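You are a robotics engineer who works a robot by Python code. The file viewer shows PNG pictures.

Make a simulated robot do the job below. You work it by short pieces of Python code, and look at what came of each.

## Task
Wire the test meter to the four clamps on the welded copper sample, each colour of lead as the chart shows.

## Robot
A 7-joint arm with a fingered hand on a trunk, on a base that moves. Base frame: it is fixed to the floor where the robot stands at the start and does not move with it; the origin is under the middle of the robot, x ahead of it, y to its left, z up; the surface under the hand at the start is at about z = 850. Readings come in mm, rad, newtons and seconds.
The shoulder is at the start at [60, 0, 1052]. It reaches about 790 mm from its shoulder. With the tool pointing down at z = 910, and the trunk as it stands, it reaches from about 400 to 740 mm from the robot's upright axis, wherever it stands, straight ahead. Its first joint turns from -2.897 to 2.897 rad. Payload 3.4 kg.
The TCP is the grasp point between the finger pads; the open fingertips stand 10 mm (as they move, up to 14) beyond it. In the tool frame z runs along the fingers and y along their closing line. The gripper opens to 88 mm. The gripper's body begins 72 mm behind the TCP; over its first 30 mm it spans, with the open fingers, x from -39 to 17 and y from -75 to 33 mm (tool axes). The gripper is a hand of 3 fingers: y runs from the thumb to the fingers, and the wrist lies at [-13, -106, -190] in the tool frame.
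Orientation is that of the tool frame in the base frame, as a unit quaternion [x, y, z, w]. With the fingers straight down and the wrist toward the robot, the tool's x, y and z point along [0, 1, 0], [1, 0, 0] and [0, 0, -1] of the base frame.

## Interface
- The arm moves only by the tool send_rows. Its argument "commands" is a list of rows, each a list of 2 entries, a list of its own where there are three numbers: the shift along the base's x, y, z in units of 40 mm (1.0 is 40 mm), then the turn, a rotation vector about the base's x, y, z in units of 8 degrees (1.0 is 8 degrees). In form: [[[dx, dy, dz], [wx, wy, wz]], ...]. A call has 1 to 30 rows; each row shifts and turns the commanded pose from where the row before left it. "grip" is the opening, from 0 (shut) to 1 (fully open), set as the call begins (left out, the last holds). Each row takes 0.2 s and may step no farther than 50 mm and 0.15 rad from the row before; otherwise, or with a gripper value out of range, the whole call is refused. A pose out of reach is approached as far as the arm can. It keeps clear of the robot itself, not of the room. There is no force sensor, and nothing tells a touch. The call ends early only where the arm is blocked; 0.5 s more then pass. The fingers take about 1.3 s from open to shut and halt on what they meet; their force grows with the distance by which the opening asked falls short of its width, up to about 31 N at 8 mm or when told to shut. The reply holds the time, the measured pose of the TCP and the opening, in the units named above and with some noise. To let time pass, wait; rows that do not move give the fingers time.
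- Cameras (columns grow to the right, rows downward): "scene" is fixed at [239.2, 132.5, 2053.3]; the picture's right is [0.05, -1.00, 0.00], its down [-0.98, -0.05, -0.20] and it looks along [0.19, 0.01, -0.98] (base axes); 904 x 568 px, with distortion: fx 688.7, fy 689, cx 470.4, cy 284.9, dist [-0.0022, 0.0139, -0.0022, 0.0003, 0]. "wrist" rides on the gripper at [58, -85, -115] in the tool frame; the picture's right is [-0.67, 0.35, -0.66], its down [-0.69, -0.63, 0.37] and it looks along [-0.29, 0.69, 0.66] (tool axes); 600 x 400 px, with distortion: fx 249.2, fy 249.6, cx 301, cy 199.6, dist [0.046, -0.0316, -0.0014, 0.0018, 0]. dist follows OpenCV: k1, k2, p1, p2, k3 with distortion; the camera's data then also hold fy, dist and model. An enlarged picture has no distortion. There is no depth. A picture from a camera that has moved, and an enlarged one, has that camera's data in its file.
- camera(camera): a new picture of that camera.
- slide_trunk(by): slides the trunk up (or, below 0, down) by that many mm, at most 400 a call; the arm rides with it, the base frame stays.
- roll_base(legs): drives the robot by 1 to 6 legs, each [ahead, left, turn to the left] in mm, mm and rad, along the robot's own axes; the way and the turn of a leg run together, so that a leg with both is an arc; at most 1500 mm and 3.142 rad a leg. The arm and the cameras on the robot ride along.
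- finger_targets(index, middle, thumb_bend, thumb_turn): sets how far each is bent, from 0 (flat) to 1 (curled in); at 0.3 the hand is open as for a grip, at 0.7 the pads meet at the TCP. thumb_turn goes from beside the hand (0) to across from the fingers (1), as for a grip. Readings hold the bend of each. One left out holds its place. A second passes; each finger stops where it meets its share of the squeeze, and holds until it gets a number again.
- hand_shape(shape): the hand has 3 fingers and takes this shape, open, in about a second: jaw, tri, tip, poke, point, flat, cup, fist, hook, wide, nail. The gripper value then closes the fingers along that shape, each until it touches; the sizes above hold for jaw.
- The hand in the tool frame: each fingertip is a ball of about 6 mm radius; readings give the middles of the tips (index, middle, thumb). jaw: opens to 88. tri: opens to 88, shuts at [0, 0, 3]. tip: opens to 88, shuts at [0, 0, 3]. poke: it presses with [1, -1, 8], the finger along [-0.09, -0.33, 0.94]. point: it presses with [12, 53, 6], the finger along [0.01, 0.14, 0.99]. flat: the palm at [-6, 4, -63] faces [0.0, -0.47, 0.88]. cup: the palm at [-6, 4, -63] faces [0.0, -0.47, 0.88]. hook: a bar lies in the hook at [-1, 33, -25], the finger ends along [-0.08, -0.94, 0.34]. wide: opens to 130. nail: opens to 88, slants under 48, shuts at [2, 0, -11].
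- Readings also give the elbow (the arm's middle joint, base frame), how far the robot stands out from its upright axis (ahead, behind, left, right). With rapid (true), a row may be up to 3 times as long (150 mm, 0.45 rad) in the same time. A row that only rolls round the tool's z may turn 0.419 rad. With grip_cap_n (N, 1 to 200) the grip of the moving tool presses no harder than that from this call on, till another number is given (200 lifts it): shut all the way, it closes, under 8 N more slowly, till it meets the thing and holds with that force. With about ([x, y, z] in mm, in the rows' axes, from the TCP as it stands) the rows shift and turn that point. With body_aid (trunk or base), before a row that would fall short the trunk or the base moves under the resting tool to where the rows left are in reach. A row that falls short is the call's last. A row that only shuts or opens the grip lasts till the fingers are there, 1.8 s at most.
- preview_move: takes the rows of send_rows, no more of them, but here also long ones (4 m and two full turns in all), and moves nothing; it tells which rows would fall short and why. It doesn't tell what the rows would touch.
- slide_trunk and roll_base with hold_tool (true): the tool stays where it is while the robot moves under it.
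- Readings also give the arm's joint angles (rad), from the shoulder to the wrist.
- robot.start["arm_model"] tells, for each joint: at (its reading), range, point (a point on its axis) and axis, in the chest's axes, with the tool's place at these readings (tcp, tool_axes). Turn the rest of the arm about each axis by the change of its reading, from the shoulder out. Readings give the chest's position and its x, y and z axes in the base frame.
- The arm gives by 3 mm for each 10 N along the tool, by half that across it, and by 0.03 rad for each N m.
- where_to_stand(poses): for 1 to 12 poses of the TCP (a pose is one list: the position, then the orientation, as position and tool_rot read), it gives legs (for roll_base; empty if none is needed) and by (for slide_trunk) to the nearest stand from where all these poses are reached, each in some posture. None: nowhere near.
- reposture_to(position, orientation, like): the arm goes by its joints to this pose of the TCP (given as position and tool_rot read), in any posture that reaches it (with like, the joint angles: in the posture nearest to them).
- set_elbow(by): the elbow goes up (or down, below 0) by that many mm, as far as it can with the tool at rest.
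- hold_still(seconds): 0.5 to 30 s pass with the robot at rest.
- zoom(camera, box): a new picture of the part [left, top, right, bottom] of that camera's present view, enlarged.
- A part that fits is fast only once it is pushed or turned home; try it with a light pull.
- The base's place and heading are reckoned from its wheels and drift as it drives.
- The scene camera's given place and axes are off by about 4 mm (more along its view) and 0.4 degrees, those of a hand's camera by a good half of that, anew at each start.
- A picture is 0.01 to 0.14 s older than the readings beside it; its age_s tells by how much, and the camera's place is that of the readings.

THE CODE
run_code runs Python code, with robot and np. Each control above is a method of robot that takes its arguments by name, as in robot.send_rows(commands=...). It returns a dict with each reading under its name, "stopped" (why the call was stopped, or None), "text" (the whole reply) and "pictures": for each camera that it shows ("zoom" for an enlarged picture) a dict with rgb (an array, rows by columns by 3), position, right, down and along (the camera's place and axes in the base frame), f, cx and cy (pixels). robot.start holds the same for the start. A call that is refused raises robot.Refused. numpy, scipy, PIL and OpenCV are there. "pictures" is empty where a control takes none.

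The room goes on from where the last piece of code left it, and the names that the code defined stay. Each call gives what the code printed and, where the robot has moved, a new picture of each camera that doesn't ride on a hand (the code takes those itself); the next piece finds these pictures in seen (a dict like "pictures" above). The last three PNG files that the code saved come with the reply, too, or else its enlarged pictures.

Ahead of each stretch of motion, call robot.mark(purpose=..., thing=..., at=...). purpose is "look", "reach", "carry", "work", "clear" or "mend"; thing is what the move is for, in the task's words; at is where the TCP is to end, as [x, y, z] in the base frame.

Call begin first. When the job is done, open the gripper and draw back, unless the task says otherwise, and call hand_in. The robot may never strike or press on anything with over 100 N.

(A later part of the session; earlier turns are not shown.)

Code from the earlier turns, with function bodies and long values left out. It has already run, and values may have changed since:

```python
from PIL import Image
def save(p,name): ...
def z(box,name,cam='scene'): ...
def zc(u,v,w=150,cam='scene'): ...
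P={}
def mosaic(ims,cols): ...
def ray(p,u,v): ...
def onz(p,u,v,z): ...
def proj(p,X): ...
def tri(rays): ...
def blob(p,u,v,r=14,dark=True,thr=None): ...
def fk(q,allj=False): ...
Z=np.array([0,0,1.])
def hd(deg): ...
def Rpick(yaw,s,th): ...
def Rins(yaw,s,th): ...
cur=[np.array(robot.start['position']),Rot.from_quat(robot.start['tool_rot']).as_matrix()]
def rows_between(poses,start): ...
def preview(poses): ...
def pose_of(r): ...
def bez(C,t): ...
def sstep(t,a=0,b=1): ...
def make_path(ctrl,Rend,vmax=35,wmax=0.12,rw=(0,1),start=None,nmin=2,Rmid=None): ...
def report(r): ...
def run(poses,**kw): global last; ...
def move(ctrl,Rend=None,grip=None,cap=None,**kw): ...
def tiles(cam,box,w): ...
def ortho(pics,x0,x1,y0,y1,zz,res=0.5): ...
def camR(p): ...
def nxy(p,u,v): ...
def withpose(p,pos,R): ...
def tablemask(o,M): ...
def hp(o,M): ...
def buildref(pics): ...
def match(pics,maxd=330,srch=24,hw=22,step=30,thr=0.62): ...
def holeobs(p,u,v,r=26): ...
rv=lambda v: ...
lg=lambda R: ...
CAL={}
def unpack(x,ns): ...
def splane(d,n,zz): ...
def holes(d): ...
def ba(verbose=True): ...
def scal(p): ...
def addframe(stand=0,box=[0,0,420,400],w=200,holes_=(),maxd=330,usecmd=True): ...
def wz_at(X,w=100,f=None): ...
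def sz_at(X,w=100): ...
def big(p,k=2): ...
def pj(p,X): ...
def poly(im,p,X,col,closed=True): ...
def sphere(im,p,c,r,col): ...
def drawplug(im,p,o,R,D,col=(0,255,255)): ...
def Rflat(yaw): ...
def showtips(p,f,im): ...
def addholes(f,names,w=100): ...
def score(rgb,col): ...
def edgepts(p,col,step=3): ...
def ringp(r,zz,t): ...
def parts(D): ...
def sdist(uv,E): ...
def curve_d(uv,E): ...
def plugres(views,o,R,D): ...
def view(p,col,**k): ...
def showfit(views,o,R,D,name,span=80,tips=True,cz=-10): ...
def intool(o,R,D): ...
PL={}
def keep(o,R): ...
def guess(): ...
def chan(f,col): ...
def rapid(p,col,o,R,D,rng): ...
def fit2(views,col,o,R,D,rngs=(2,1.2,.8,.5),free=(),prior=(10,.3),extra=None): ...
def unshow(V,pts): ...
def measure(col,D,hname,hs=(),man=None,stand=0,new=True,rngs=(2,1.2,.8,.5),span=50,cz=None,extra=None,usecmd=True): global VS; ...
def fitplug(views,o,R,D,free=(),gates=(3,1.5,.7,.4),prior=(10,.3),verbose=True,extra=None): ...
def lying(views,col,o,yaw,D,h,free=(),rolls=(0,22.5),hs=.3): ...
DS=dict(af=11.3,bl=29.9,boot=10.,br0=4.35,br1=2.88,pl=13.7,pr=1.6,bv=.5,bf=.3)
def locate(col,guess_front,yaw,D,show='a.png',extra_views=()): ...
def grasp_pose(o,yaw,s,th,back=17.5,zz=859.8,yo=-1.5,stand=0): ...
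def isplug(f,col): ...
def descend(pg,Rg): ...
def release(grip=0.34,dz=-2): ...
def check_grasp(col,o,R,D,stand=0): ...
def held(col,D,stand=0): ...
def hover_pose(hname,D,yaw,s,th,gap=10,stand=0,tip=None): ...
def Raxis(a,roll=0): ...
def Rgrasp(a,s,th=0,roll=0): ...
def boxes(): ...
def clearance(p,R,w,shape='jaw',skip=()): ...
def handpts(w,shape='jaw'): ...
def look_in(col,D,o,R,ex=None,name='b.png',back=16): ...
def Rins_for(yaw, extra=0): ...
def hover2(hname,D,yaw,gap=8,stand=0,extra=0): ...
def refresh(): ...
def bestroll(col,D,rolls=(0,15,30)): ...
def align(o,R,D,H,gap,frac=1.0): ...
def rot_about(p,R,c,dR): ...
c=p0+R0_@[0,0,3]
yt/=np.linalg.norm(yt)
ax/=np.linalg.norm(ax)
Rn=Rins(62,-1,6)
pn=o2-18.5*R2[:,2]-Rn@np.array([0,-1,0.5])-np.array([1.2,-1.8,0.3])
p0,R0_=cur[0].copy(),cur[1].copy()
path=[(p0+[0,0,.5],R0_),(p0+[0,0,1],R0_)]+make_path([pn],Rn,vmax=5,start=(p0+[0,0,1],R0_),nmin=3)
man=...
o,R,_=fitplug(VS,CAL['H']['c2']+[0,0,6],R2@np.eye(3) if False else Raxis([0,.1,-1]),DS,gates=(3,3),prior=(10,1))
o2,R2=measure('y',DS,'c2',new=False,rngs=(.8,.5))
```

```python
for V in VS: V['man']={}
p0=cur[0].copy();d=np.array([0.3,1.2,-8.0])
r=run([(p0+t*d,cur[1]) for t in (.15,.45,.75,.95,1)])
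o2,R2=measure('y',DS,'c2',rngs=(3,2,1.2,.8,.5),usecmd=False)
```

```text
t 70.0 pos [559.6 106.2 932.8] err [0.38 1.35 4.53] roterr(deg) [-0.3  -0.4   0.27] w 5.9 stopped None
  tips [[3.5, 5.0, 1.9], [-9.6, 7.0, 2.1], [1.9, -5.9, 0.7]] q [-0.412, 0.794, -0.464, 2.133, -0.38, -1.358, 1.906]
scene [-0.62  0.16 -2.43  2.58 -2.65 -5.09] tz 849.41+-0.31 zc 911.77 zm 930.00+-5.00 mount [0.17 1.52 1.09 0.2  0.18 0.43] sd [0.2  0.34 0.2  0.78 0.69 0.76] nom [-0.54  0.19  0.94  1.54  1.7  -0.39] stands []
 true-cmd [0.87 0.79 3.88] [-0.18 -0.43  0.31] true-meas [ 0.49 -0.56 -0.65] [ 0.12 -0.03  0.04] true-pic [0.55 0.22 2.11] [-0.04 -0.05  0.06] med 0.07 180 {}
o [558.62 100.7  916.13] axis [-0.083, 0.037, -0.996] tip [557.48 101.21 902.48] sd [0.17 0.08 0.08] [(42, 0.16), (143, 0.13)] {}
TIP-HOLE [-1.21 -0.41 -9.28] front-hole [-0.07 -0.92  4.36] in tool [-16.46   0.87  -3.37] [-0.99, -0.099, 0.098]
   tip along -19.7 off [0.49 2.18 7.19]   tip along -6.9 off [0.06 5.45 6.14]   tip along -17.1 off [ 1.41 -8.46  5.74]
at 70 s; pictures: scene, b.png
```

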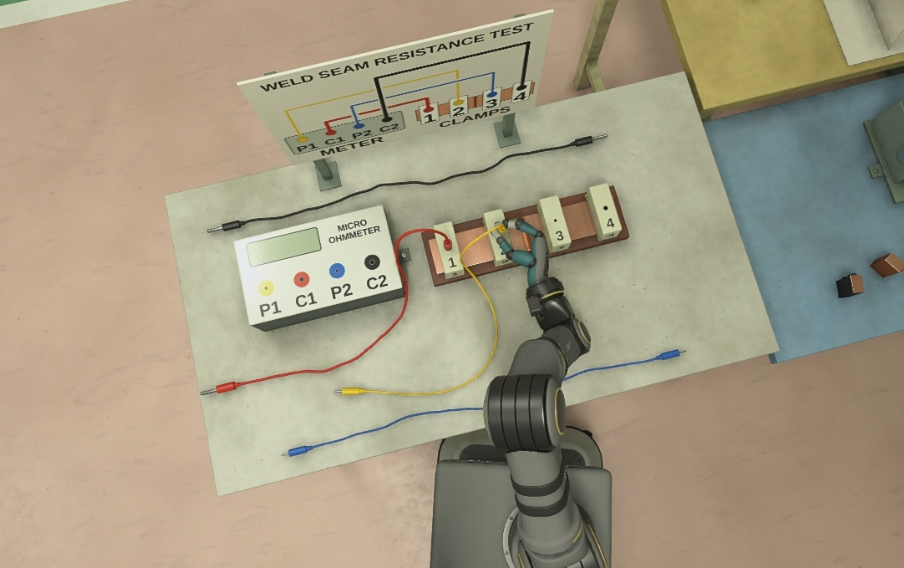

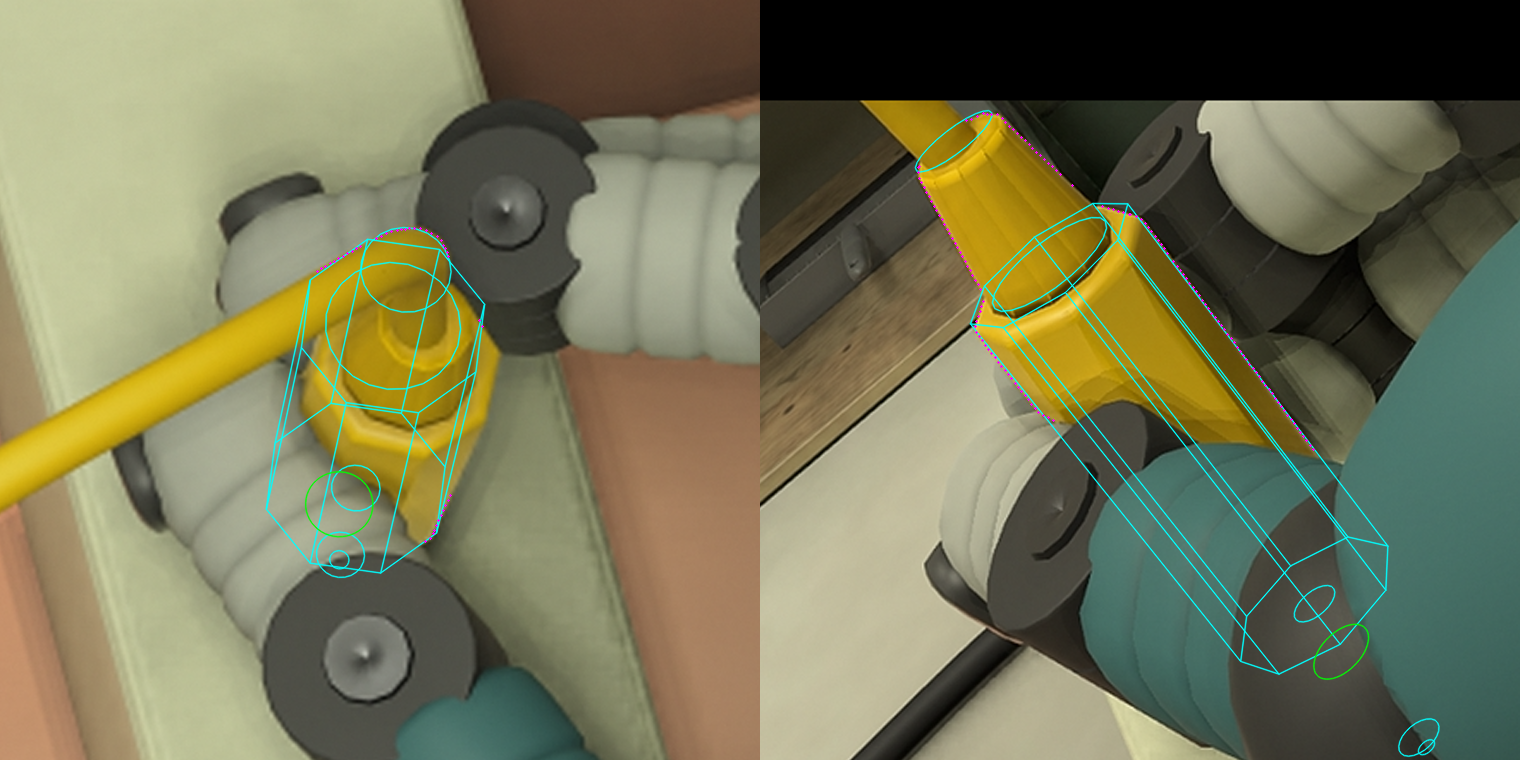

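```python
H=CAL['H']['c2']
pn=H+[0,0,4.5+18.5]-Rn@np.array([0,-1,3.3])-np.array([.4,-.6,-.6])
print(pn-cur[0])
p0=cur[0].copy()
robot.mark(purpose='mend',thing='yellow plug, regrip in clamp 2',at=list(map(float,pn)))
r=run([(p0+[0,0,3],Rn),(p0+[0,0,4.5],Rn),(p0+[0,0,4.5],Rn),((p0+[0,0,4.5]+pn)/2,Rn),(pn,Rn)],grip=0.24)
f=addframe(box=[0,0,600,400],maxd=450);ba(1)
keep(H+[0,0,4.5],Raxis([0,0,-1]))
VS=[dict(p=sz_at(H+[0,0,24],60)),dict(p=wz_at(H+[0,0,24],110))]
o,R=guess();o,R,_=fit2(VS,'y',o,R,DS,rngs=(3,2,1));keep(o,R);bestroll('y',DS)
o2,R2=measure('y',DS,'c2',new=False,rngs=(.8,.5))
```

```text
[-1.59 -5.99  7.44]
t 71.5 pos [557.9  97.3 936.6] err [ 0.26 -1.55  0.89] roterr(deg) [-0.27  0.18  0.25] w 23.8 stopped None
  tips [[4.6, 16.5, 2.6], [-8.8, 17.5, 2.9], [-0.8, -17.3, 2.6]] q [-0.4, 0.771, -0.478, 2.149, -0.41, -1.353, 1.918]
scene [-0.47  0.12 -2.64  2.59 -2.58 -5.06] tz 849.47+-0.30 zc 911.80 zm 930.00+-5.00 mount [0.18 1.59 1.07 0.26 0.15 0.41] sd [0.2  0.34 0.2  0.77 0.68 0.74] nom [-0.56  0.2   0.94  1.54  1.66 -0.34] stands []
 true-cmd [ 0.66 -1.43  0.3 ] [-0.2   0.11  0.23] true-meas [ 0.4   0.13 -0.59] [ 0.07 -0.07 -0.02] true-pic [ 0.4  -0.15  1.02] [-0.05 -0.08  0.04] med 0.06 314 {}
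o [558.79 101.37 916.96] axis [-0.002, 0.021, -1.0] tip [558.76 101.66 903.26] sd [0.08 0.04 0.06] [(120, 0.13), (181, 0.08)] {}
o [558.77 101.38 916.94] axis [-0.003, 0.021, -1.0] tip [558.73 101.67 903.25] sd [0.08 0.05 0.06] [(122, 0.07), (177, 0.07)] {}
o [558.76 101.38 916.94] axis [-0.003, 0.022, -1.0] tip [558.72 101.68 903.24] sd [0.08 0.05 0.06] [(122, 0.07), (182, 0.07)] {}
o [558.76 101.38 916.94] axis [-0.003, 0.021, -1.0] tip [558.73 101.67 903.25] sd [0.08 0.05 0.06] [(123, 0.07), (177, 0.07)] {}
o [558.76 101.38 916.94] axis [-0.003, 0.022, -1.0] tip [558.73 101.68 903.25] sd [0.08 0.05 0.06] [(123, 0.07), (180, 0.07)] {}
TIP-HOLE [ 0.04  0.06 -8.56] front-hole [ 0.08 -0.23  5.14] in tool [-18.56  -1.43   5.76] [-0.992, -0.013, 0.126]
   tip along -23.6 off [-0.25 17.64 -0.19]   tip along -10.3 off [-0.44 18.8  -1.57]   tip along -17.8 off [  0.09 -16.09  -0.91]
at 72 s; pictures: scene, b.png
```

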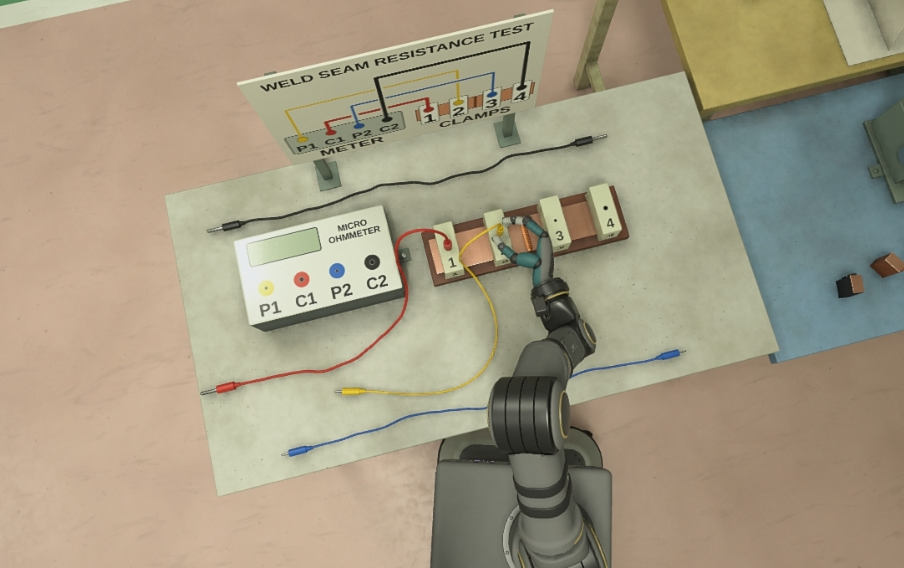

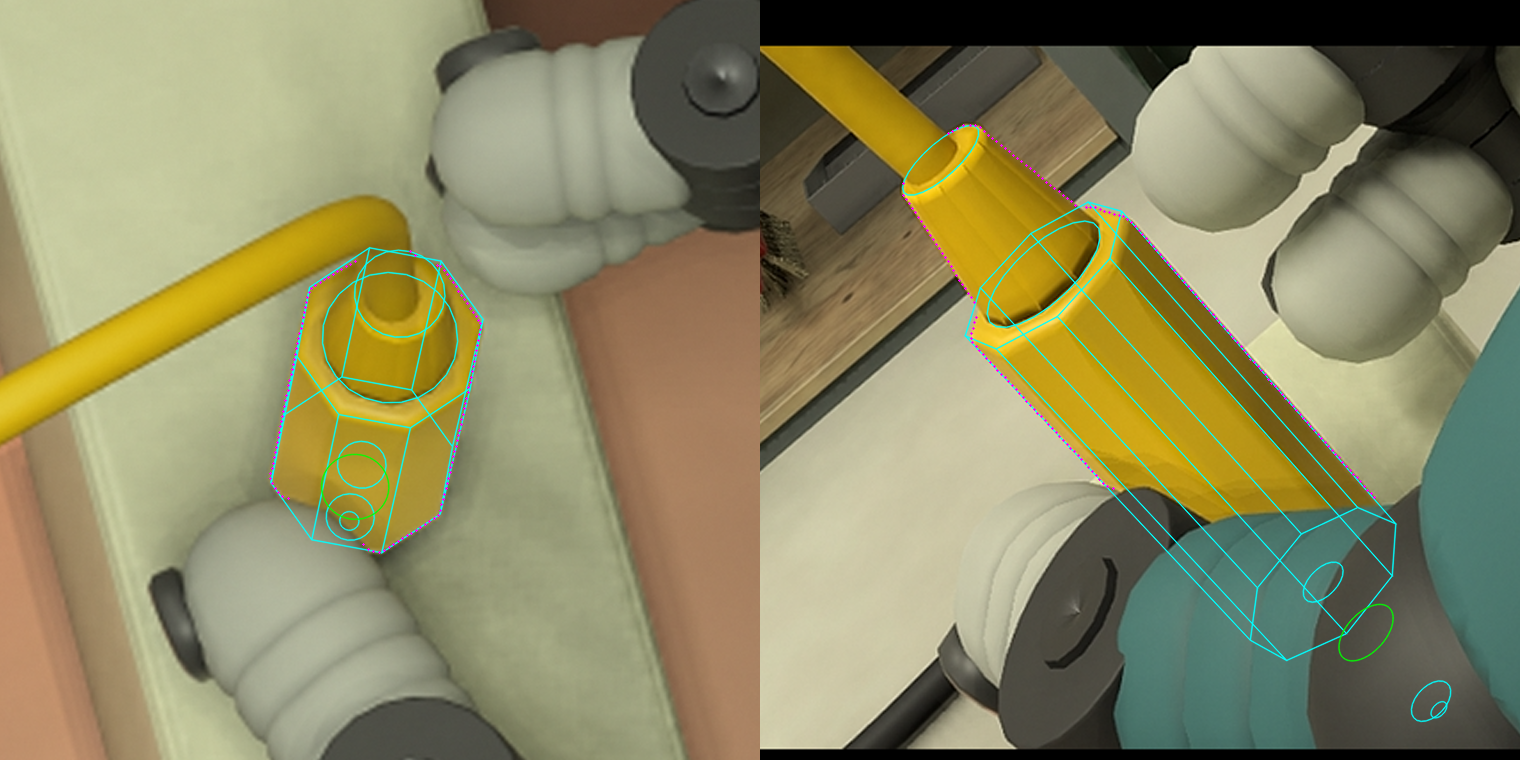

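```python
r=run([(cur[0].copy(),Rn)]*4,grip=0,grip_cap_n=24)
o2,R2=measure('y',DS,'c2',rngs=(2,1.2,.8,.5),usecmd=False)
p0=cur[0].copy();d=np.array([0,0,-8.5])
robot.mark(purpose='work',thing='yellow plug into clamp 2',at=list(map(float,p0+d)))
r=run([(p0+t*d,cur[1]) for t in (.15,.45,.75,.95,1)])
o2,R2=measure('y',DS,'c2',rngs=(3,2,1.2,.8,.5),usecmd=False)
```

```text
t 73.4 pos [557.9  97.  936.6] err [ 0.26 -1.85  0.89] roterr(deg) [-0.21  0.22  0.17] w 5.1 stopped None
  tips [[5.4, 5.1, 4.1], [-9.2, 7.0, 2.3], [0.0, -12.6, 2.2]] q [-0.4, 0.771, -0.478, 2.149, -0.41, -1.353, 1.918]
scene [-0.37  0.08 -2.72  2.62 -2.51 -5.04] tz 849.48+-0.30 zc 911.81 zm 930.00+-5.00 mount [0.17 1.61 1.07 0.29 0.15 0.39] sd [0.2  0.34 0.19 0.76 0.67 0.73] nom [-0.59  0.2   0.95  1.55  1.65 -0.3 ] stands []
 true-cmd [ 0.65 -1.83  0.45] [-0.22  0.14  0.22] true-meas [ 0.39  0.02 -0.44] [-0.01 -0.08  0.04] true-pic [ 0.38 -0.29  1.15] [-0.05 -0.05  0.04] med 0.07 323 {}
o [558.9  102.06 917.14] axis [0.007, -0.032, -0.999] tip [558.99 101.62 903.45] sd [0.32 0.09 0.06] [(78, 0.11), (124, 0.09)] {}
TIP-HOLE [ 0.31  0.01 -8.36] front-hole [0.22 0.45 5.34] in tool [-18.38  -1.8    6.79] [-0.996, 0.021, 0.084]
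   tip along -23.8 off [ 0.1   7.41 -0.69]   tip along -9.3 off [-0.12  9.   -3.7 ]   tip along -18.9 off [ -0.48 -10.39  -3.  ]
t 75.0 pos [559.   96.1 929.6] err [ 1.36 -2.75  2.39] roterr(deg) [-0.15 -0.04  0.07] w 5.6 stopped None
  tips [[4.3, 6.4, 3.1], [-8.2, 5.5, 1.8], [0.3, -11.8, 2.0]] q [-0.412, 0.806, -0.489, 2.136, -0.389, -1.375, 1.923]
scene [-0.28  0.13 -2.75  2.58 -2.46 -5.08] tz 849.49+-0.30 zc 911.82 zm 930.00+-5.00 mount [0.16 1.61 1.07 0.31 0.18 0.38] sd [0.2  0.34 0.19 0.75 0.66 0.72] nom [-0.61  0.19  0.95  1.54  1.68 -0.3 ] stands []
 true-cmd [ 0.76 -2.44  1.97] [-0.09 -0.13  0.14] true-meas [-0.6   0.31 -0.42] [ 0.06 -0.09  0.07] true-pic [-0.31 -0.05  0.49] [-0.01 -0.01  0.09] med 0.08 283 {}
o [559.08 101.86 911.47] axis [0.005, -0.021, -1.0] tip [559.15 101.57 897.77] sd [0.3  0.09 0.07] [(78, 0.15), (131, 0.1)] {}
TIP-HOLE [  0.46  -0.03 -14.05] front-hole [ 0.38  0.26 -0.35] in tool [-17.07  -1.99   6.96] [-0.996, 0.012, 0.088]
   tip along -21.5 off [-0.07  8.65 -1.96]   tip along -9.2 off [-0.29  7.6  -4.35]   tip along -17.9 off [-0.42 -9.59 -3.39]
at 75 s; pictures: scene, b.png
```

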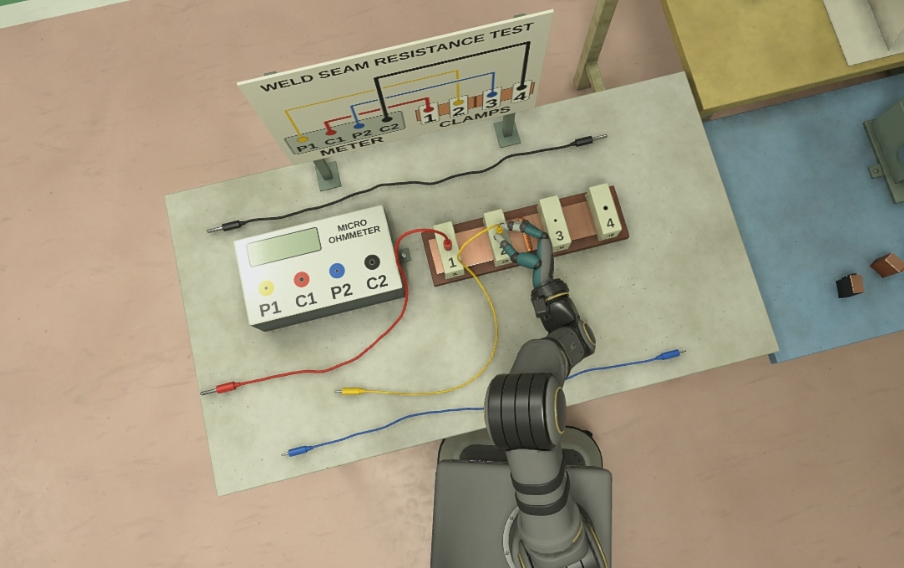

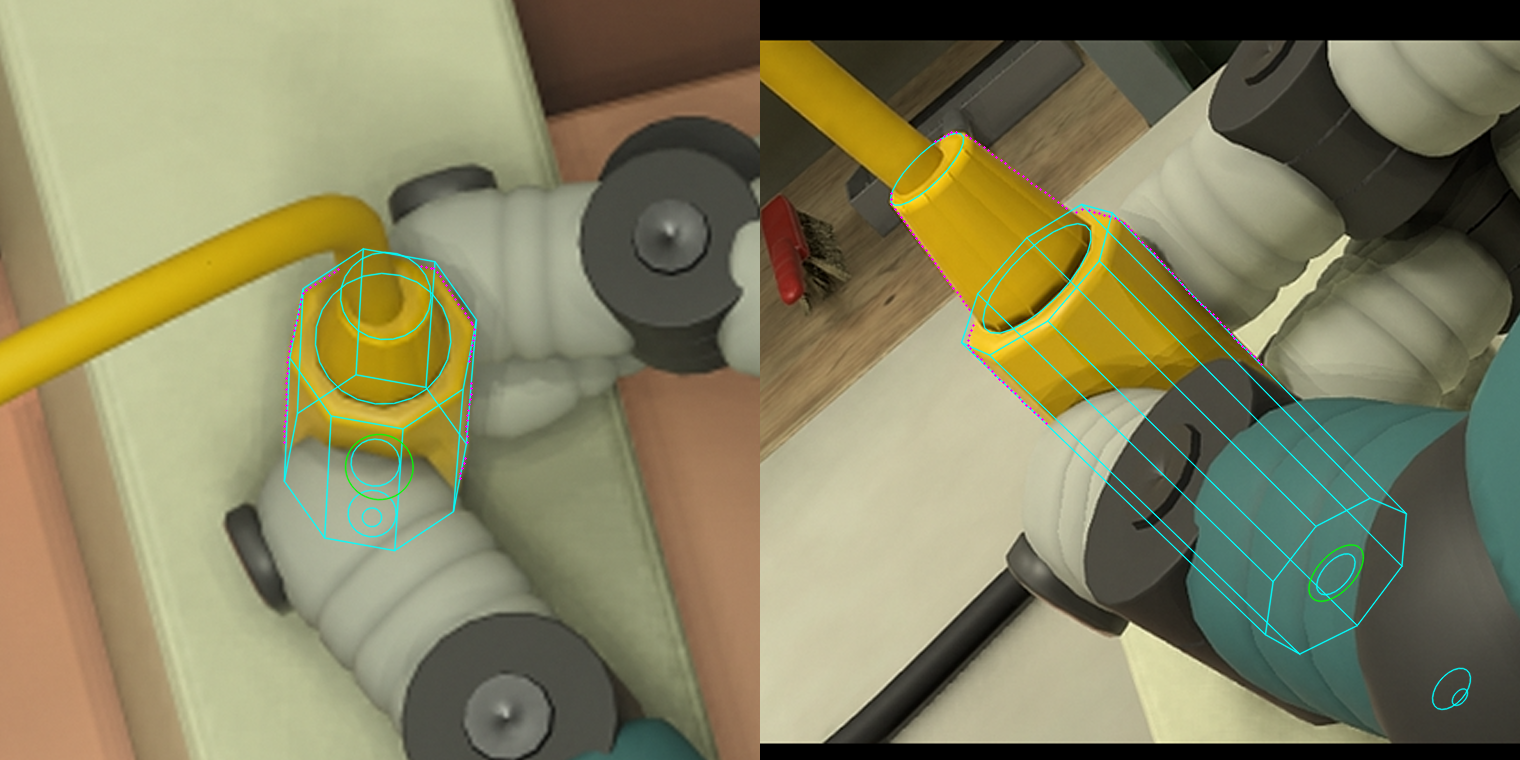

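```python
p0=cur[0].copy()
r=run([(p0+[0,0,d],cur[1]) for d in (-1.5,-1.5,1,3.5,4.4)])
o2,R2=measure('y',DS,'c2',rngs=(3,2,1.2,.8,.5),usecmd=False)
ob,Rb,yawb=locate('b',[377,-224],-74,DS,show='a.png')
```

```text
t 76.2 pos [559.4  96.6 929.3] err [ 1.76 -2.25 -2.31] roterr(deg) [-0.1   0.19  0.06] w 5.3 stopped None
  tips [[6.2, 6.2, 3.4], [-8.2, 5.5, 1.8], [0.1, -12.2, 2.4]] q [-0.414, 0.796, -0.49, 2.142, -0.396, -1.365, 1.925]
scene [-0.27  0.08 -2.62  2.65 -2.43 -5.15] tz 849.44+-0.30 zc 911.78 zm 930.00+-5.00 mount [0.18 1.58 1.08 0.27 0.12 0.41] sd [0.2  0.33 0.19 0.75 0.65 0.7 ] nom [-0.61  0.21  0.93  1.5   1.6  -0.33] stands []
 true-cmd [ 0.75 -2.38 -1.6 ] [-0.21  0.23  0.12] true-meas [-1.01 -0.12  0.71] [-0.11  0.04  0.06] true-pic [-0.72  1.58  0.5 ] [0.04 0.02 0.06] med 0.06 284 {}
o [558.96 101.85 911.34] axis [0.01, -0.022, -1.0] tip [559.1  101.54 897.64] sd [0.28 0.08 0.07] [(83, 0.09), (128, 0.09)] {}
TIP-HOLE [  0.38  -0.07 -14.14] front-hole [ 0.24  0.23 -0.45] in tool [-18.02  -1.98   7.03] [-0.995, 0.021, 0.095]
   tip along -24.3 off [ 0.06  8.69 -1.33]   tip along -10.1 off [-0.24  7.69 -4.27]   tip along -18.7 off [-0.48 -9.83 -2.86]
o [ 376.9  -218.79  856.29] axis [0.292, -0.956, -0.006] tip [ 380.91 -231.89  856.21] sd [0.05 0.1  0.31] [(274, 0.03)] {}
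o [ 376.93 -218.81  856.31] axis [0.293, -0.956, -0.001] tip [ 380.94 -231.91  856.29] sd [0.05 0.11 0.31] [(267, 0.06)] {}
at 76 s; pictures: scene, b.png, a.png
```

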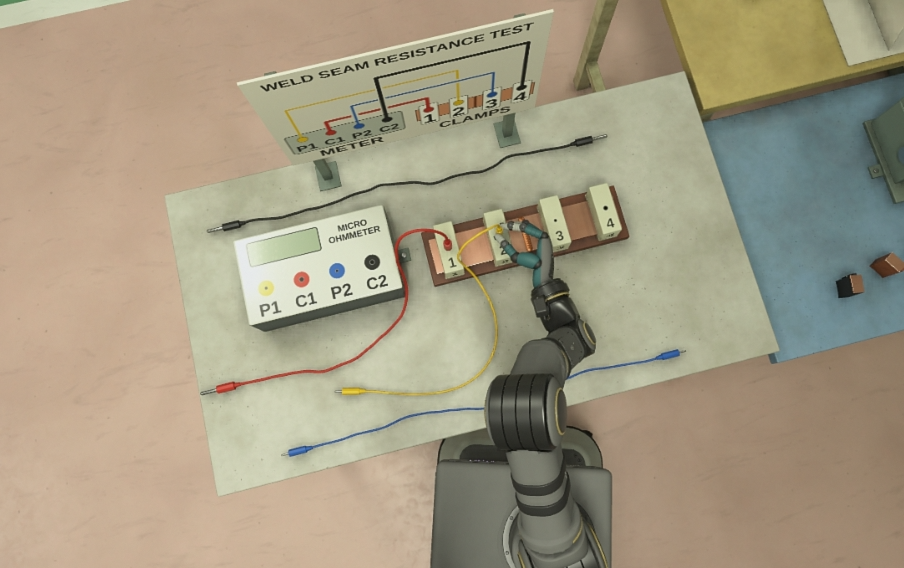

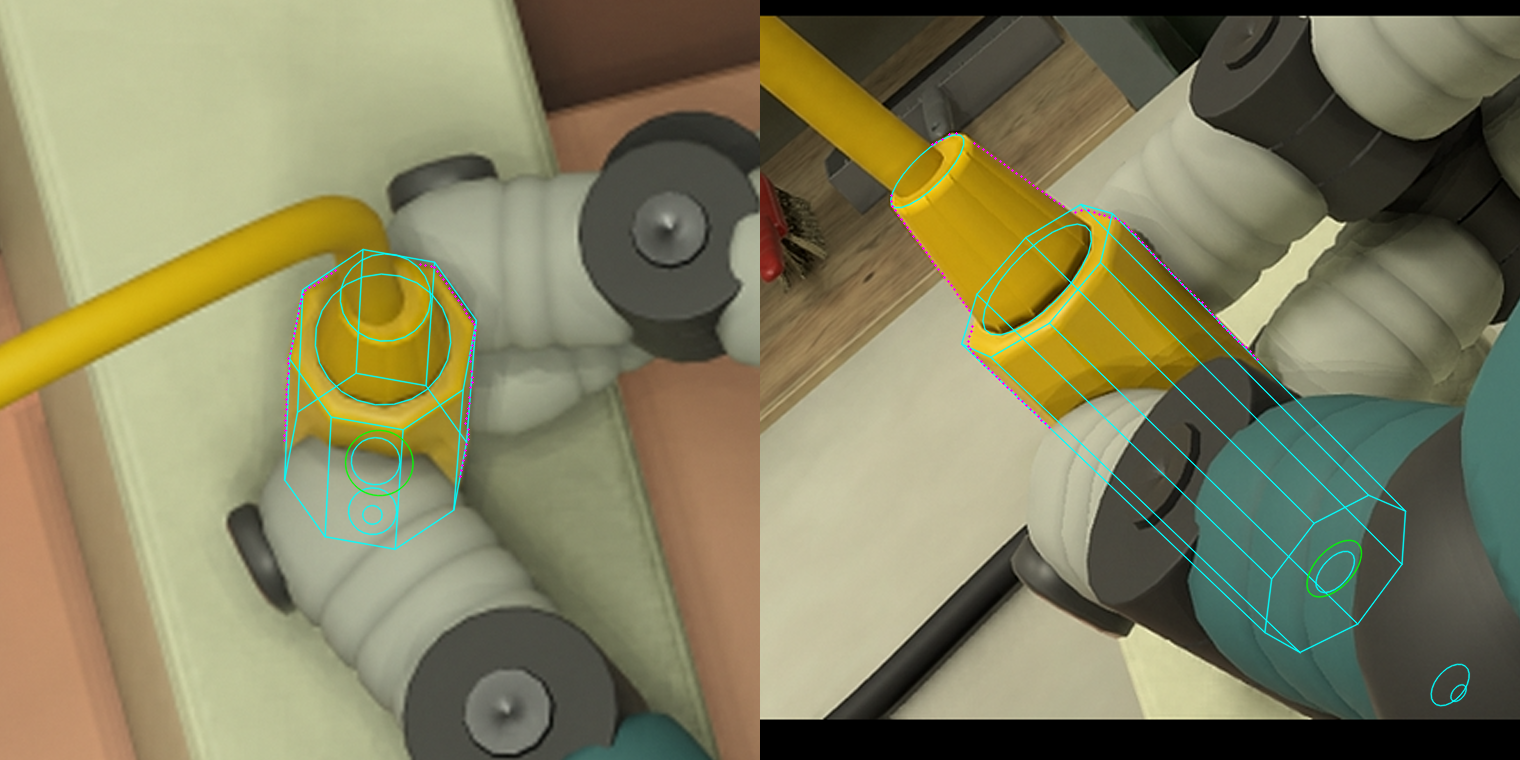

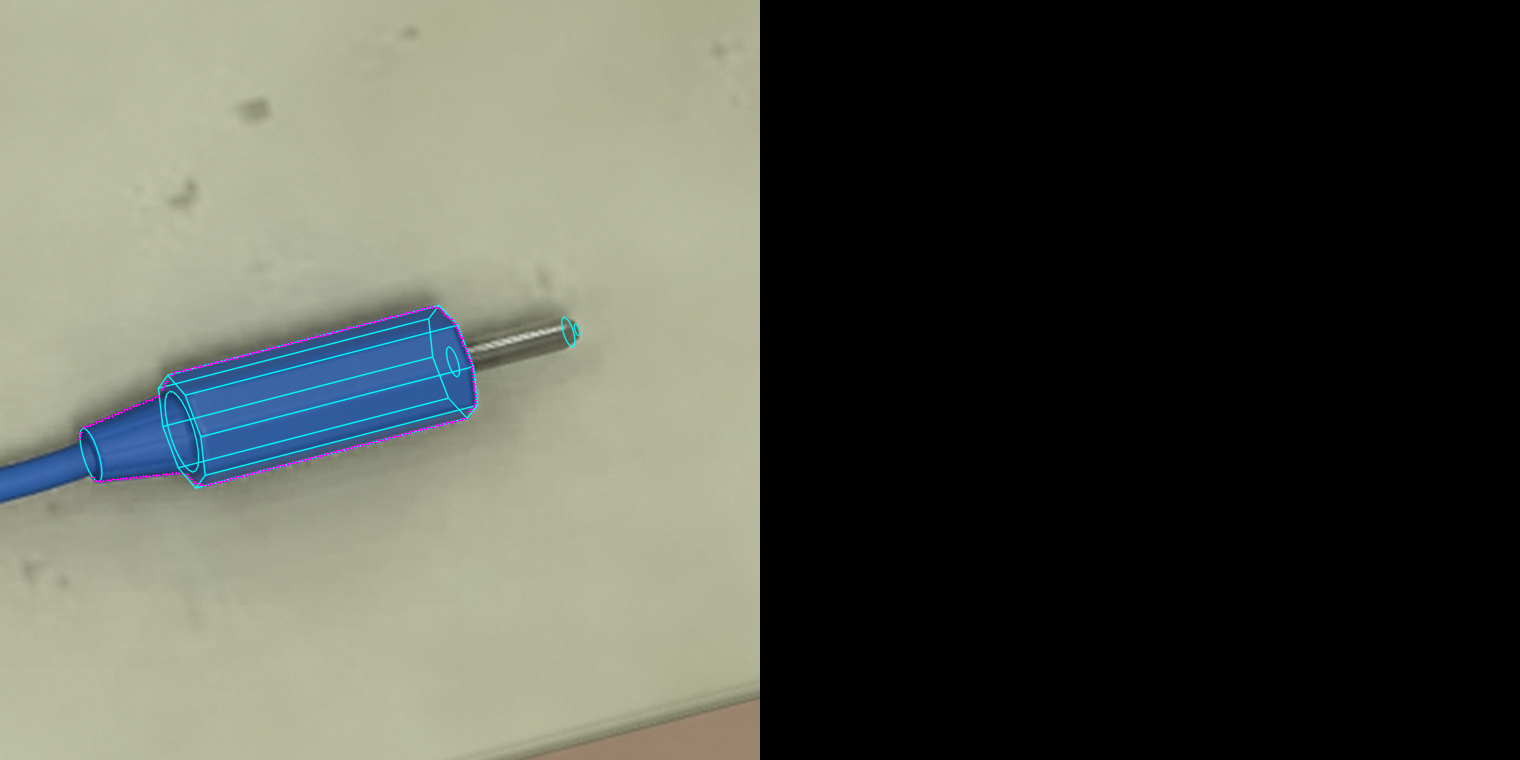

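```python
def nail_pose(o,yaw,s,th=0,back=21,zz=850.,stand=0,off=(1.3,-.3,-10.5)):
    Rg=Rpick(yaw,s,th);c=o-back*hd(yaw)-Rg@np.array(off);c[2]=zz
    sp_,sR_=CAL['stand'][stand]
    return sR_.T@(c-sp_),sR_.T@Rg
pg,Rg=nail_pose(ob,yawb,-1,1.5,zz=851);pg+=[-.7,1.5,0];print(pg)
zt=cur[1][:,2].copy();zt[2]=0
p1=cur[0]+[0,0,-1.5];p2=p1-45*zt+[-10,0,55]
pathA=make_path([p1-18*zt+[0,0,14],p2],cur[1],start=(p1,cur[1]),vmax=25)
pathB=make_path([p2+[-30,-90,30],pg+[0,10,120],pg+[0,0,25]],Rg,start=(p2,cur[1]),rw=(0,.85),vmax=40,wmax=.14)[:-1]+descend(pg,Rg)
print([min(clearance(p,R_,30).values()) for p,R_ in pathA],clearance(p2,cur[1],88))
print([min(clearance(p,R_,60,'nail').values())[0] for p,R_ in pathB])
preview(pathA+pathB)
```

```text
[ 370.81 -198.62  851.  ]
[(8.6, 'mid0.0'), (19.8, 'mid2.8'), (36.7, 'mid2.4'), (49.8, 'mid2.0'), (56.0, 'mid2.0')] {'c1': (98.0, 'thb0.0'), 'c2': (73.5, 'mid0.0'), 'c3': (55.9, 'mid2.0'), 'c4': (91.7, 'mid2.6'), 'cu': (98.9, 'mid2.0'), 'base': (104.9, 'mid2.0'), 'meter': (175.2, 'thb0.0'), 'table': (100.4, 'body3.0')}
[60.5, 69.8, 81.1, 93.0, 100.6, 105.4, 109.7, 115.4, 120.5, 113.7, 104.9, 92.2, 70.1, 44.1, 21.6, 12.6, 7.6, 5.6]
every row is in reach
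fingertips at the last pose, as now bent (base frame): [[375.0, -193.0, 848.0], [380.0, -207.0, 850.0], [360.0, -204.0, 849.0]]
at 76 s; pictures: scene
```

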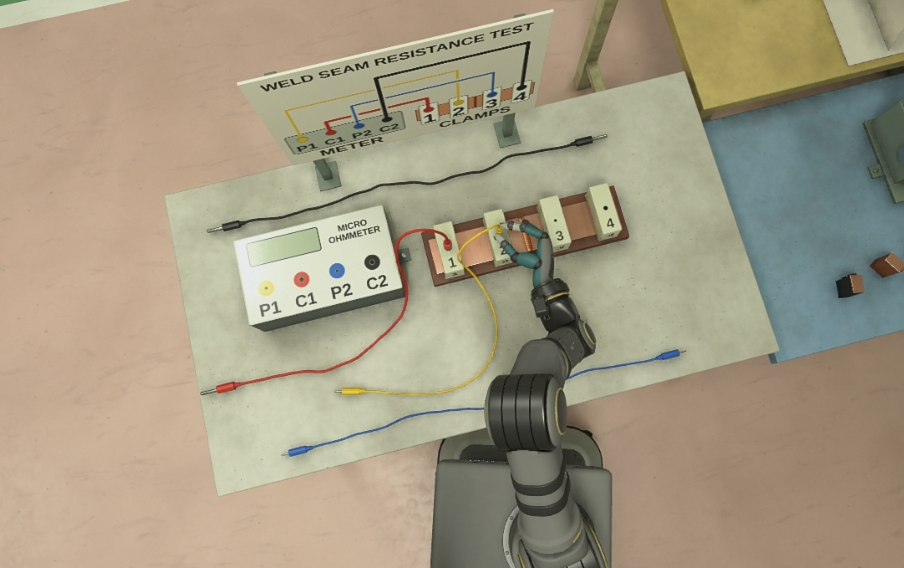

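```python
robot.mark(purpose='clear',thing='yellow plug in clamp 2',at=list(map(float,p2)))
r=release(0.32,-1.5)
r=run(pathA)
last=robot.hand_shape(shape='nail')
robot.mark(purpose='reach',thing='blue lead, right plug',at=list(map(float,pg)))
r=run(pathB,grip=0.27)
def check_grasp(col,o,R,D,stand=0,name='a.png'):
    f=addframe(stand=stand,usecmd=False);ba(1)
    vs=[dict(p=scal(LASTS)),dict(p=wz_at(o-R[:,2]*15,130))]
    o,R,_=fit2(vs,col,o,R,D,rngs=(3,2,1,.5));keep(o,R)
    sp_,sR_=CAL['stand'][stand];T=(sR_@f['T'][0]+sp_,sR_@f['T'][1])
    p=big(vs[1]['p']);im=p['rgb'].copy()
    for t in last['fingertips']:
        c=T[0]+T[1]@t;sphere(im,p,c,6,(255,255,0));d=c-o;print('tip: back %.1f side %.1f above table %.1f'%(-d@R[:,2],d@T[1][:,1],c[2]-CAL['tz']))
    print('plug above table',o[2]-CAL['tz'],'in tool',PL['o'],PL['R'][:,2])
    drawplug(im,p,o,R,D);Image.fromarray(im).save(name);return o,R
LASTS=P['bR']
ob,Rb=check_grasp('b',ob,Rb,DS)
save(sz_at(CAL['H']['c2']+[0,0,15],100),'b.png')
```

```text
t 77.3 pos [557.   97.3 930.1] err [-0.64 -1.55 -0.01] roterr(deg) [-0.15 -0.04  0.07] w 25.6 stopped None
  tips [[6.4, 20.3, 4.5], [-8.4, 19.2, 2.9], [0.3, -22.1, 2.2]] q [-0.412, 0.798, -0.487, 2.142, -0.393, -1.368, 1.923]
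t 78.8 pos [527.6  57.4 983.9] err [ 0.97 -1.94 -1.21] roterr(deg) [-0.24  0.1   0.07] w 27.6 stopped None
  tips [[5.2, 20.2, 3.9], [-8.4, 19.2, 2.9], [0.1, -20.6, 2.2]] q [-0.386, 0.557, -0.611, 2.311, -0.599, -1.356, 1.962]
t 83.7 pos [ 370.6 -201.1  853.2] err [-0.21 -2.48  2.2 ] roterr(deg) [-0.19 -0.21  0.1 ] w 23.6 stopped None
  tips [[1.3, 18.0, -11.0], [-7.3, -2.1, -39.0], [1.2, -17.8, -10.5]] q [-0.112, 0.63, -1.038, 2.215, -1.559, -1.045, 0.852]
scene [ 0.04  0.11 -2.35  2.64 -2.16 -5.18] tz 849.45+-0.29 zc 911.78 zm 930.00+-5.00 mount [0.22 1.6  1.1  0.25 0.14 0.49] sd [0.19 0.33 0.19 0.73 0.64 0.7 ] nom [-0.59  0.22  0.95  1.5   1.67 -0.38] stands []
 true-cmd [ 0.37 -1.33  0.97] [-0.13 -0.22 -0.  ] true-meas [ 0.59  1.15 -1.23] [ 0.06 -0.01 -0.1 ] true-pic [ 0.01 -0.82  0.55] [ 0.01 -0.02 -0.12] med 0.05 117 {}
o [ 376.97 -219.07  855.66] axis [0.292, -0.956, 0.003] tip [ 380.97 -232.18  855.7 ] sd [0.04 0.03 0.11] [(271, 0.03), (178, 0.09)] {}
tip: back 21.6 side 18.0 above table 13.5
tip: back 13.7 side -2.1 above table 41.7
tip: back 21.5 side -17.8 above table 12.9
plug above table 6.211620145180518 in tool [-20.08  -0.05  -3.09] [-1.   -0.    0.03]
at 84 s; pictures: scene, a.png, b.png
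```

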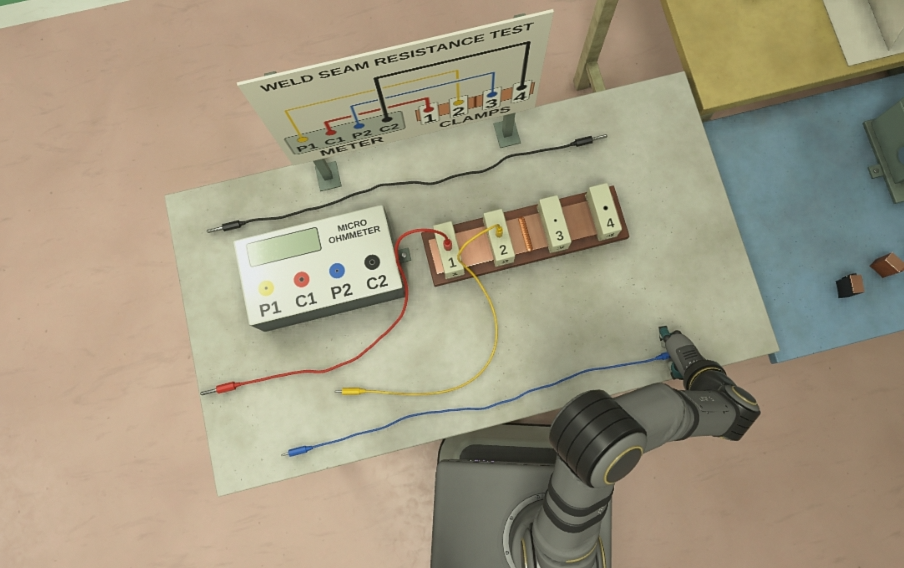

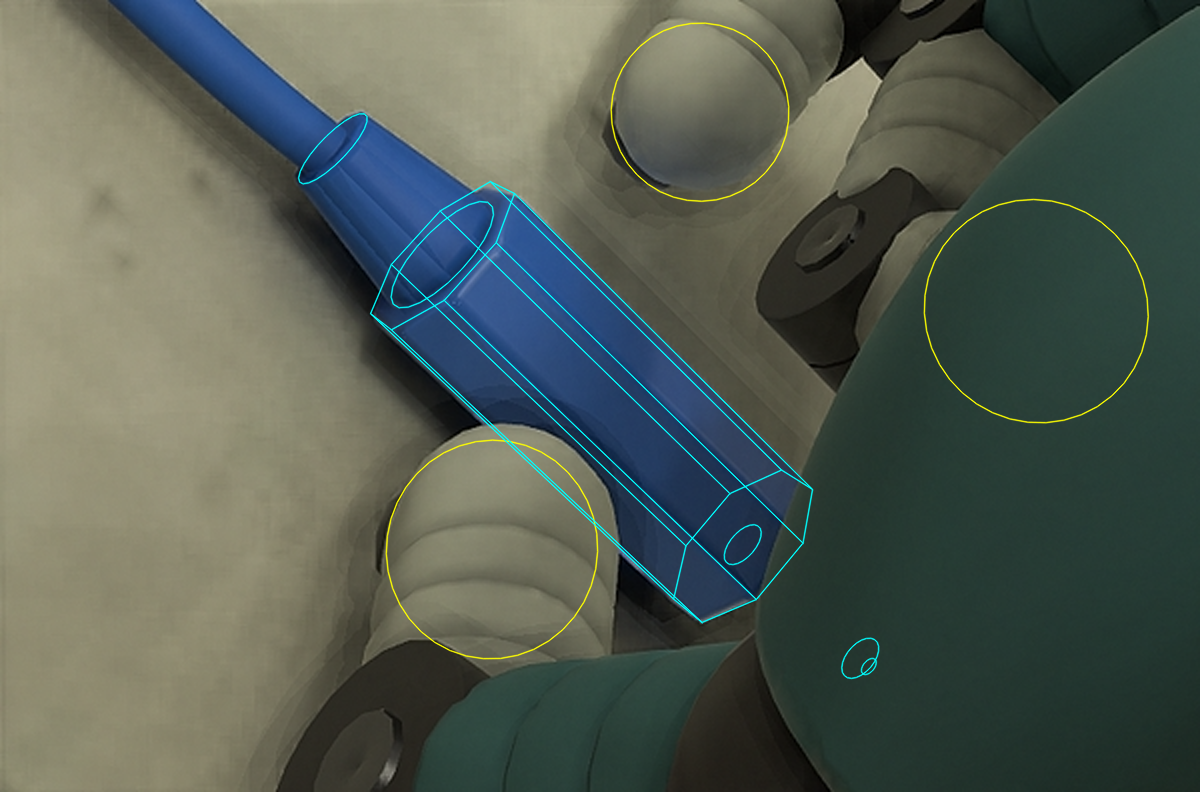

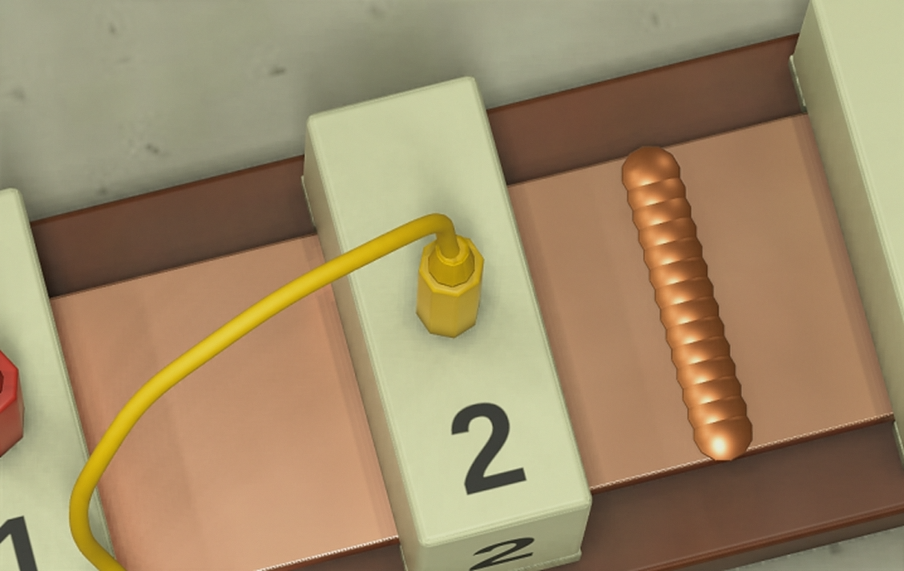

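```python
p0=cur[0].copy()
r=run([(p0+[0,0,-d],Rg) for d in (2,5,6.3)])
z_touch=r['position'][2]
r=run([(cur[0].copy(),Rg)]*2,grip=0,grip_cap_n=5)
def look_in(col,D,ex=None,name='b.png',stand=0,rngs=(3,2,1,.6),scene=True):
    f=addframe(stand=stand,box=[0,0,600,400],maxd=450,usecmd=False);ba(1)
    o,R=guess()
    vv=([dict(p=sz_at(o-15*R[:,2],70))] if scene else [])+[dict(p=wz_at(o-10*R[:,2],130))]
    o,R,_=fit2(vv,col,o,R,D,rngs=rngs,extra=ex);keep(o,R);showfit(vv,o,R,D,name,span=70)
    print('in tool',PL['o'],np.round(PL['R'][:,2],3).tolist(),'above table',o[2]-CAL['tz'])
    for t in last['fingertips'][::2]:
        d=np.array(t)-PL['o'];s=d@PL['R'][:,2];print('   tip along %.1f'%s,'off',d-s*PL['R'][:,2],end='')
    print();return o,R
PL['o']=PL['o']+[0,0,-5]
o2,R2=look_in('b',DS)
```

```text
t 84.5 pos [ 371.4 -201.1  846.6] err [ 0.59 -2.48  1.9 ] roterr(deg) [-0.19 -0.21  0.1 ] w 23.6 stopped None
  tips [[1.3, 18.0, -11.0], [-7.3, -2.1, -39.0], [1.2, -17.8, -10.5]] q [-0.096, 0.649, -1.018, 2.215, -1.534, -1.045, 0.831]
t 86.1 pos [ 371.3 -201.1  846.6] err [ 0.49 -2.48  1.9 ] roterr(deg) [-0.19 -0.21  0.1 ] w 7.0 stopped None
  tips [[2.4, 8.4, -9.6], [-7.3, -3.6, -44.1], [1.8, -12.9, -12.1]] q [-0.096, 0.649, -1.018, 2.215, -1.534, -1.045, 0.831]
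scene [ 0.16  0.04 -2.14  2.69 -2.04 -5.11] tz 849.45+-0.28 zc 911.80 zm 930.00+-5.00 mount [0.26 1.62 1.1  0.29 0.18 0.5 ] sd [0.19 0.33 0.19 0.71 0.63 0.69] nom [-0.56  0.23  0.99  1.48  1.73 -0.41] stands []
 true-cmd [ 0.5  -1.04  0.71] [-0.13 -0.22  0.02] true-meas [ 0.01  1.44 -1.19] [ 0.06 -0.   -0.08] true-pic [ 0.2  -0.67  0.93] [-0.    0.06 -0.07] med 0.05 202 {}
o [ 376.44 -219.41  855.63] axis [0.327, -0.945, -0.012] tip [ 380.92 -232.35  855.46] sd [0.25 0.1  0.33] [(89, 0.12), (134, 0.08)] {}
in tool [-20.68  -0.84  -9.62] [-0.998, 0.036, 0.042] above table 6.178970386127958
   tip along -22.7 off [ 0.41 10.07  0.97]   tip along -23.0 off [ -0.47 -11.22  -1.52]
at 86 s; pictures: scene, b.png
```

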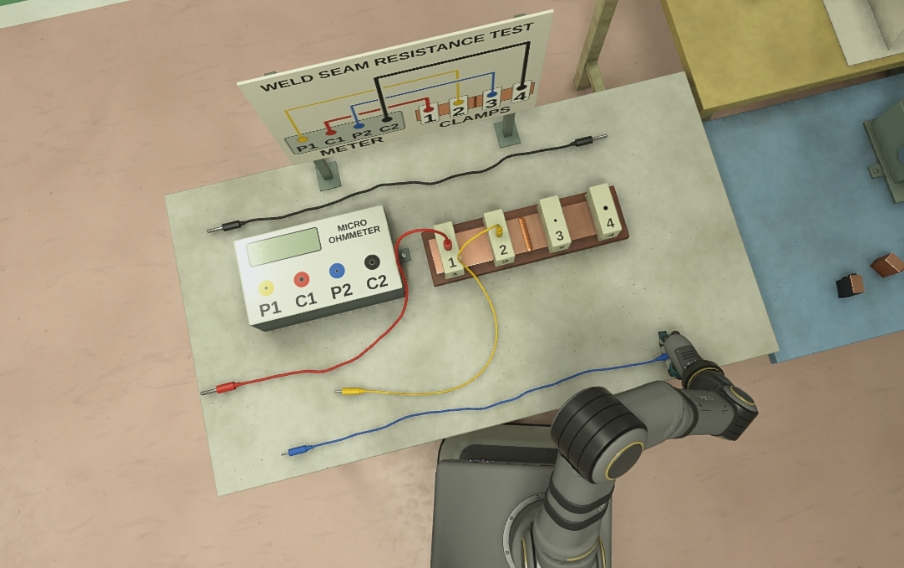

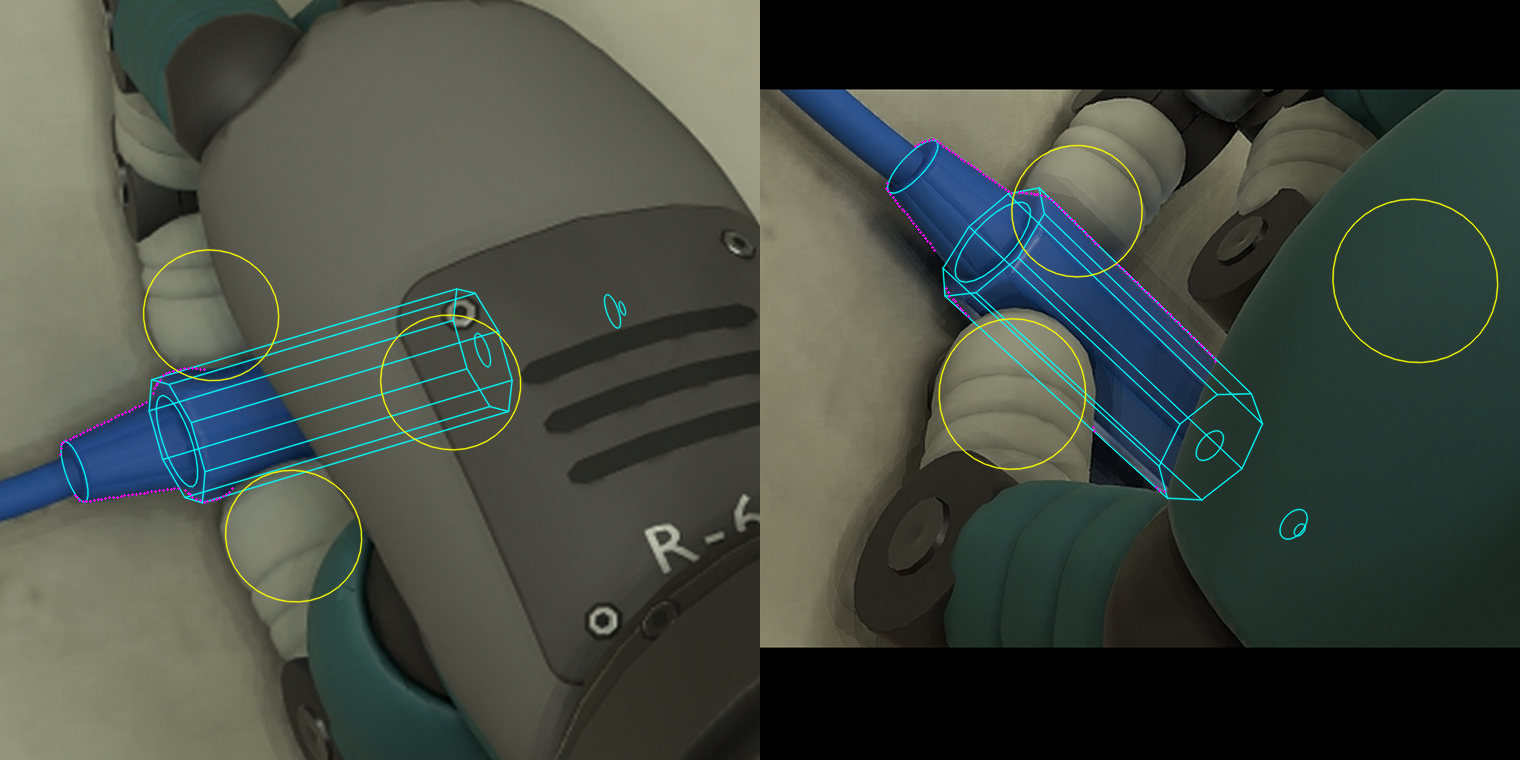

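```python
p0=cur[0].copy()
robot.mark(purpose='carry',thing='blue lead, right plug to clamp 3',at=[590,15,935])
r=run([(p0+[0,0,d],Rg) for d in (0,0,4,12,20,28,36,42)],grip=0,grip_cap_n=12)
o2,R2=look_in('b',DS)
```

```text
t 88.3 pos [ 370.6 -200.7  888. ] err [-0.21 -2.08  1.3 ] roterr(deg) [-0.19 -0.21  0.1 ] w 5.0 stopped None
  tips [[3.1, 6.8, -9.8], [-6.8, -1.8, -50.1], [5.4, -12.4, -11.2]] q [-0.216, 0.536, -1.162, 2.213, -1.682, -1.044, 0.963]
scene [ 0.34 -0.06 -1.98  2.78 -1.89 -5.11] tz 849.47+-0.27 zc 911.82 zm 930.00+-5.00 mount [0.3  1.65 1.12 0.28 0.19 0.55] sd [0.19 0.32 0.18 0.7  0.62 0.68] nom [-0.54  0.25  1.    1.47  1.81 -0.4 ] stands []
 true-cmd [ 0.22 -1.16  0.05] [-0.18 -0.22  0.  ] true-meas [ 0.44  0.91 -1.25] [ 0.01 -0.01 -0.09] true-pic [-0.38 -0.48  0.02] [-0.11 -0.03 -0.03] med 0.05 178 {}
o [ 370.15 -218.96  897.04] axis [0.105, -0.994, -0.008] tip [ 371.59 -232.59  896.94] sd [0.29 0.05 0.35] [(91, 0.18), (132, 0.08)] {}
in tool [-18.38  -6.42  -9.76] [-0.981, -0.19, 0.037] above table 47.571868482749665
   tip along -23.6 off [-1.66  8.73  0.83]   tip along -22.2 off [  1.96 -10.21  -0.62]
at 88 s; pictures: scene, b.png
```

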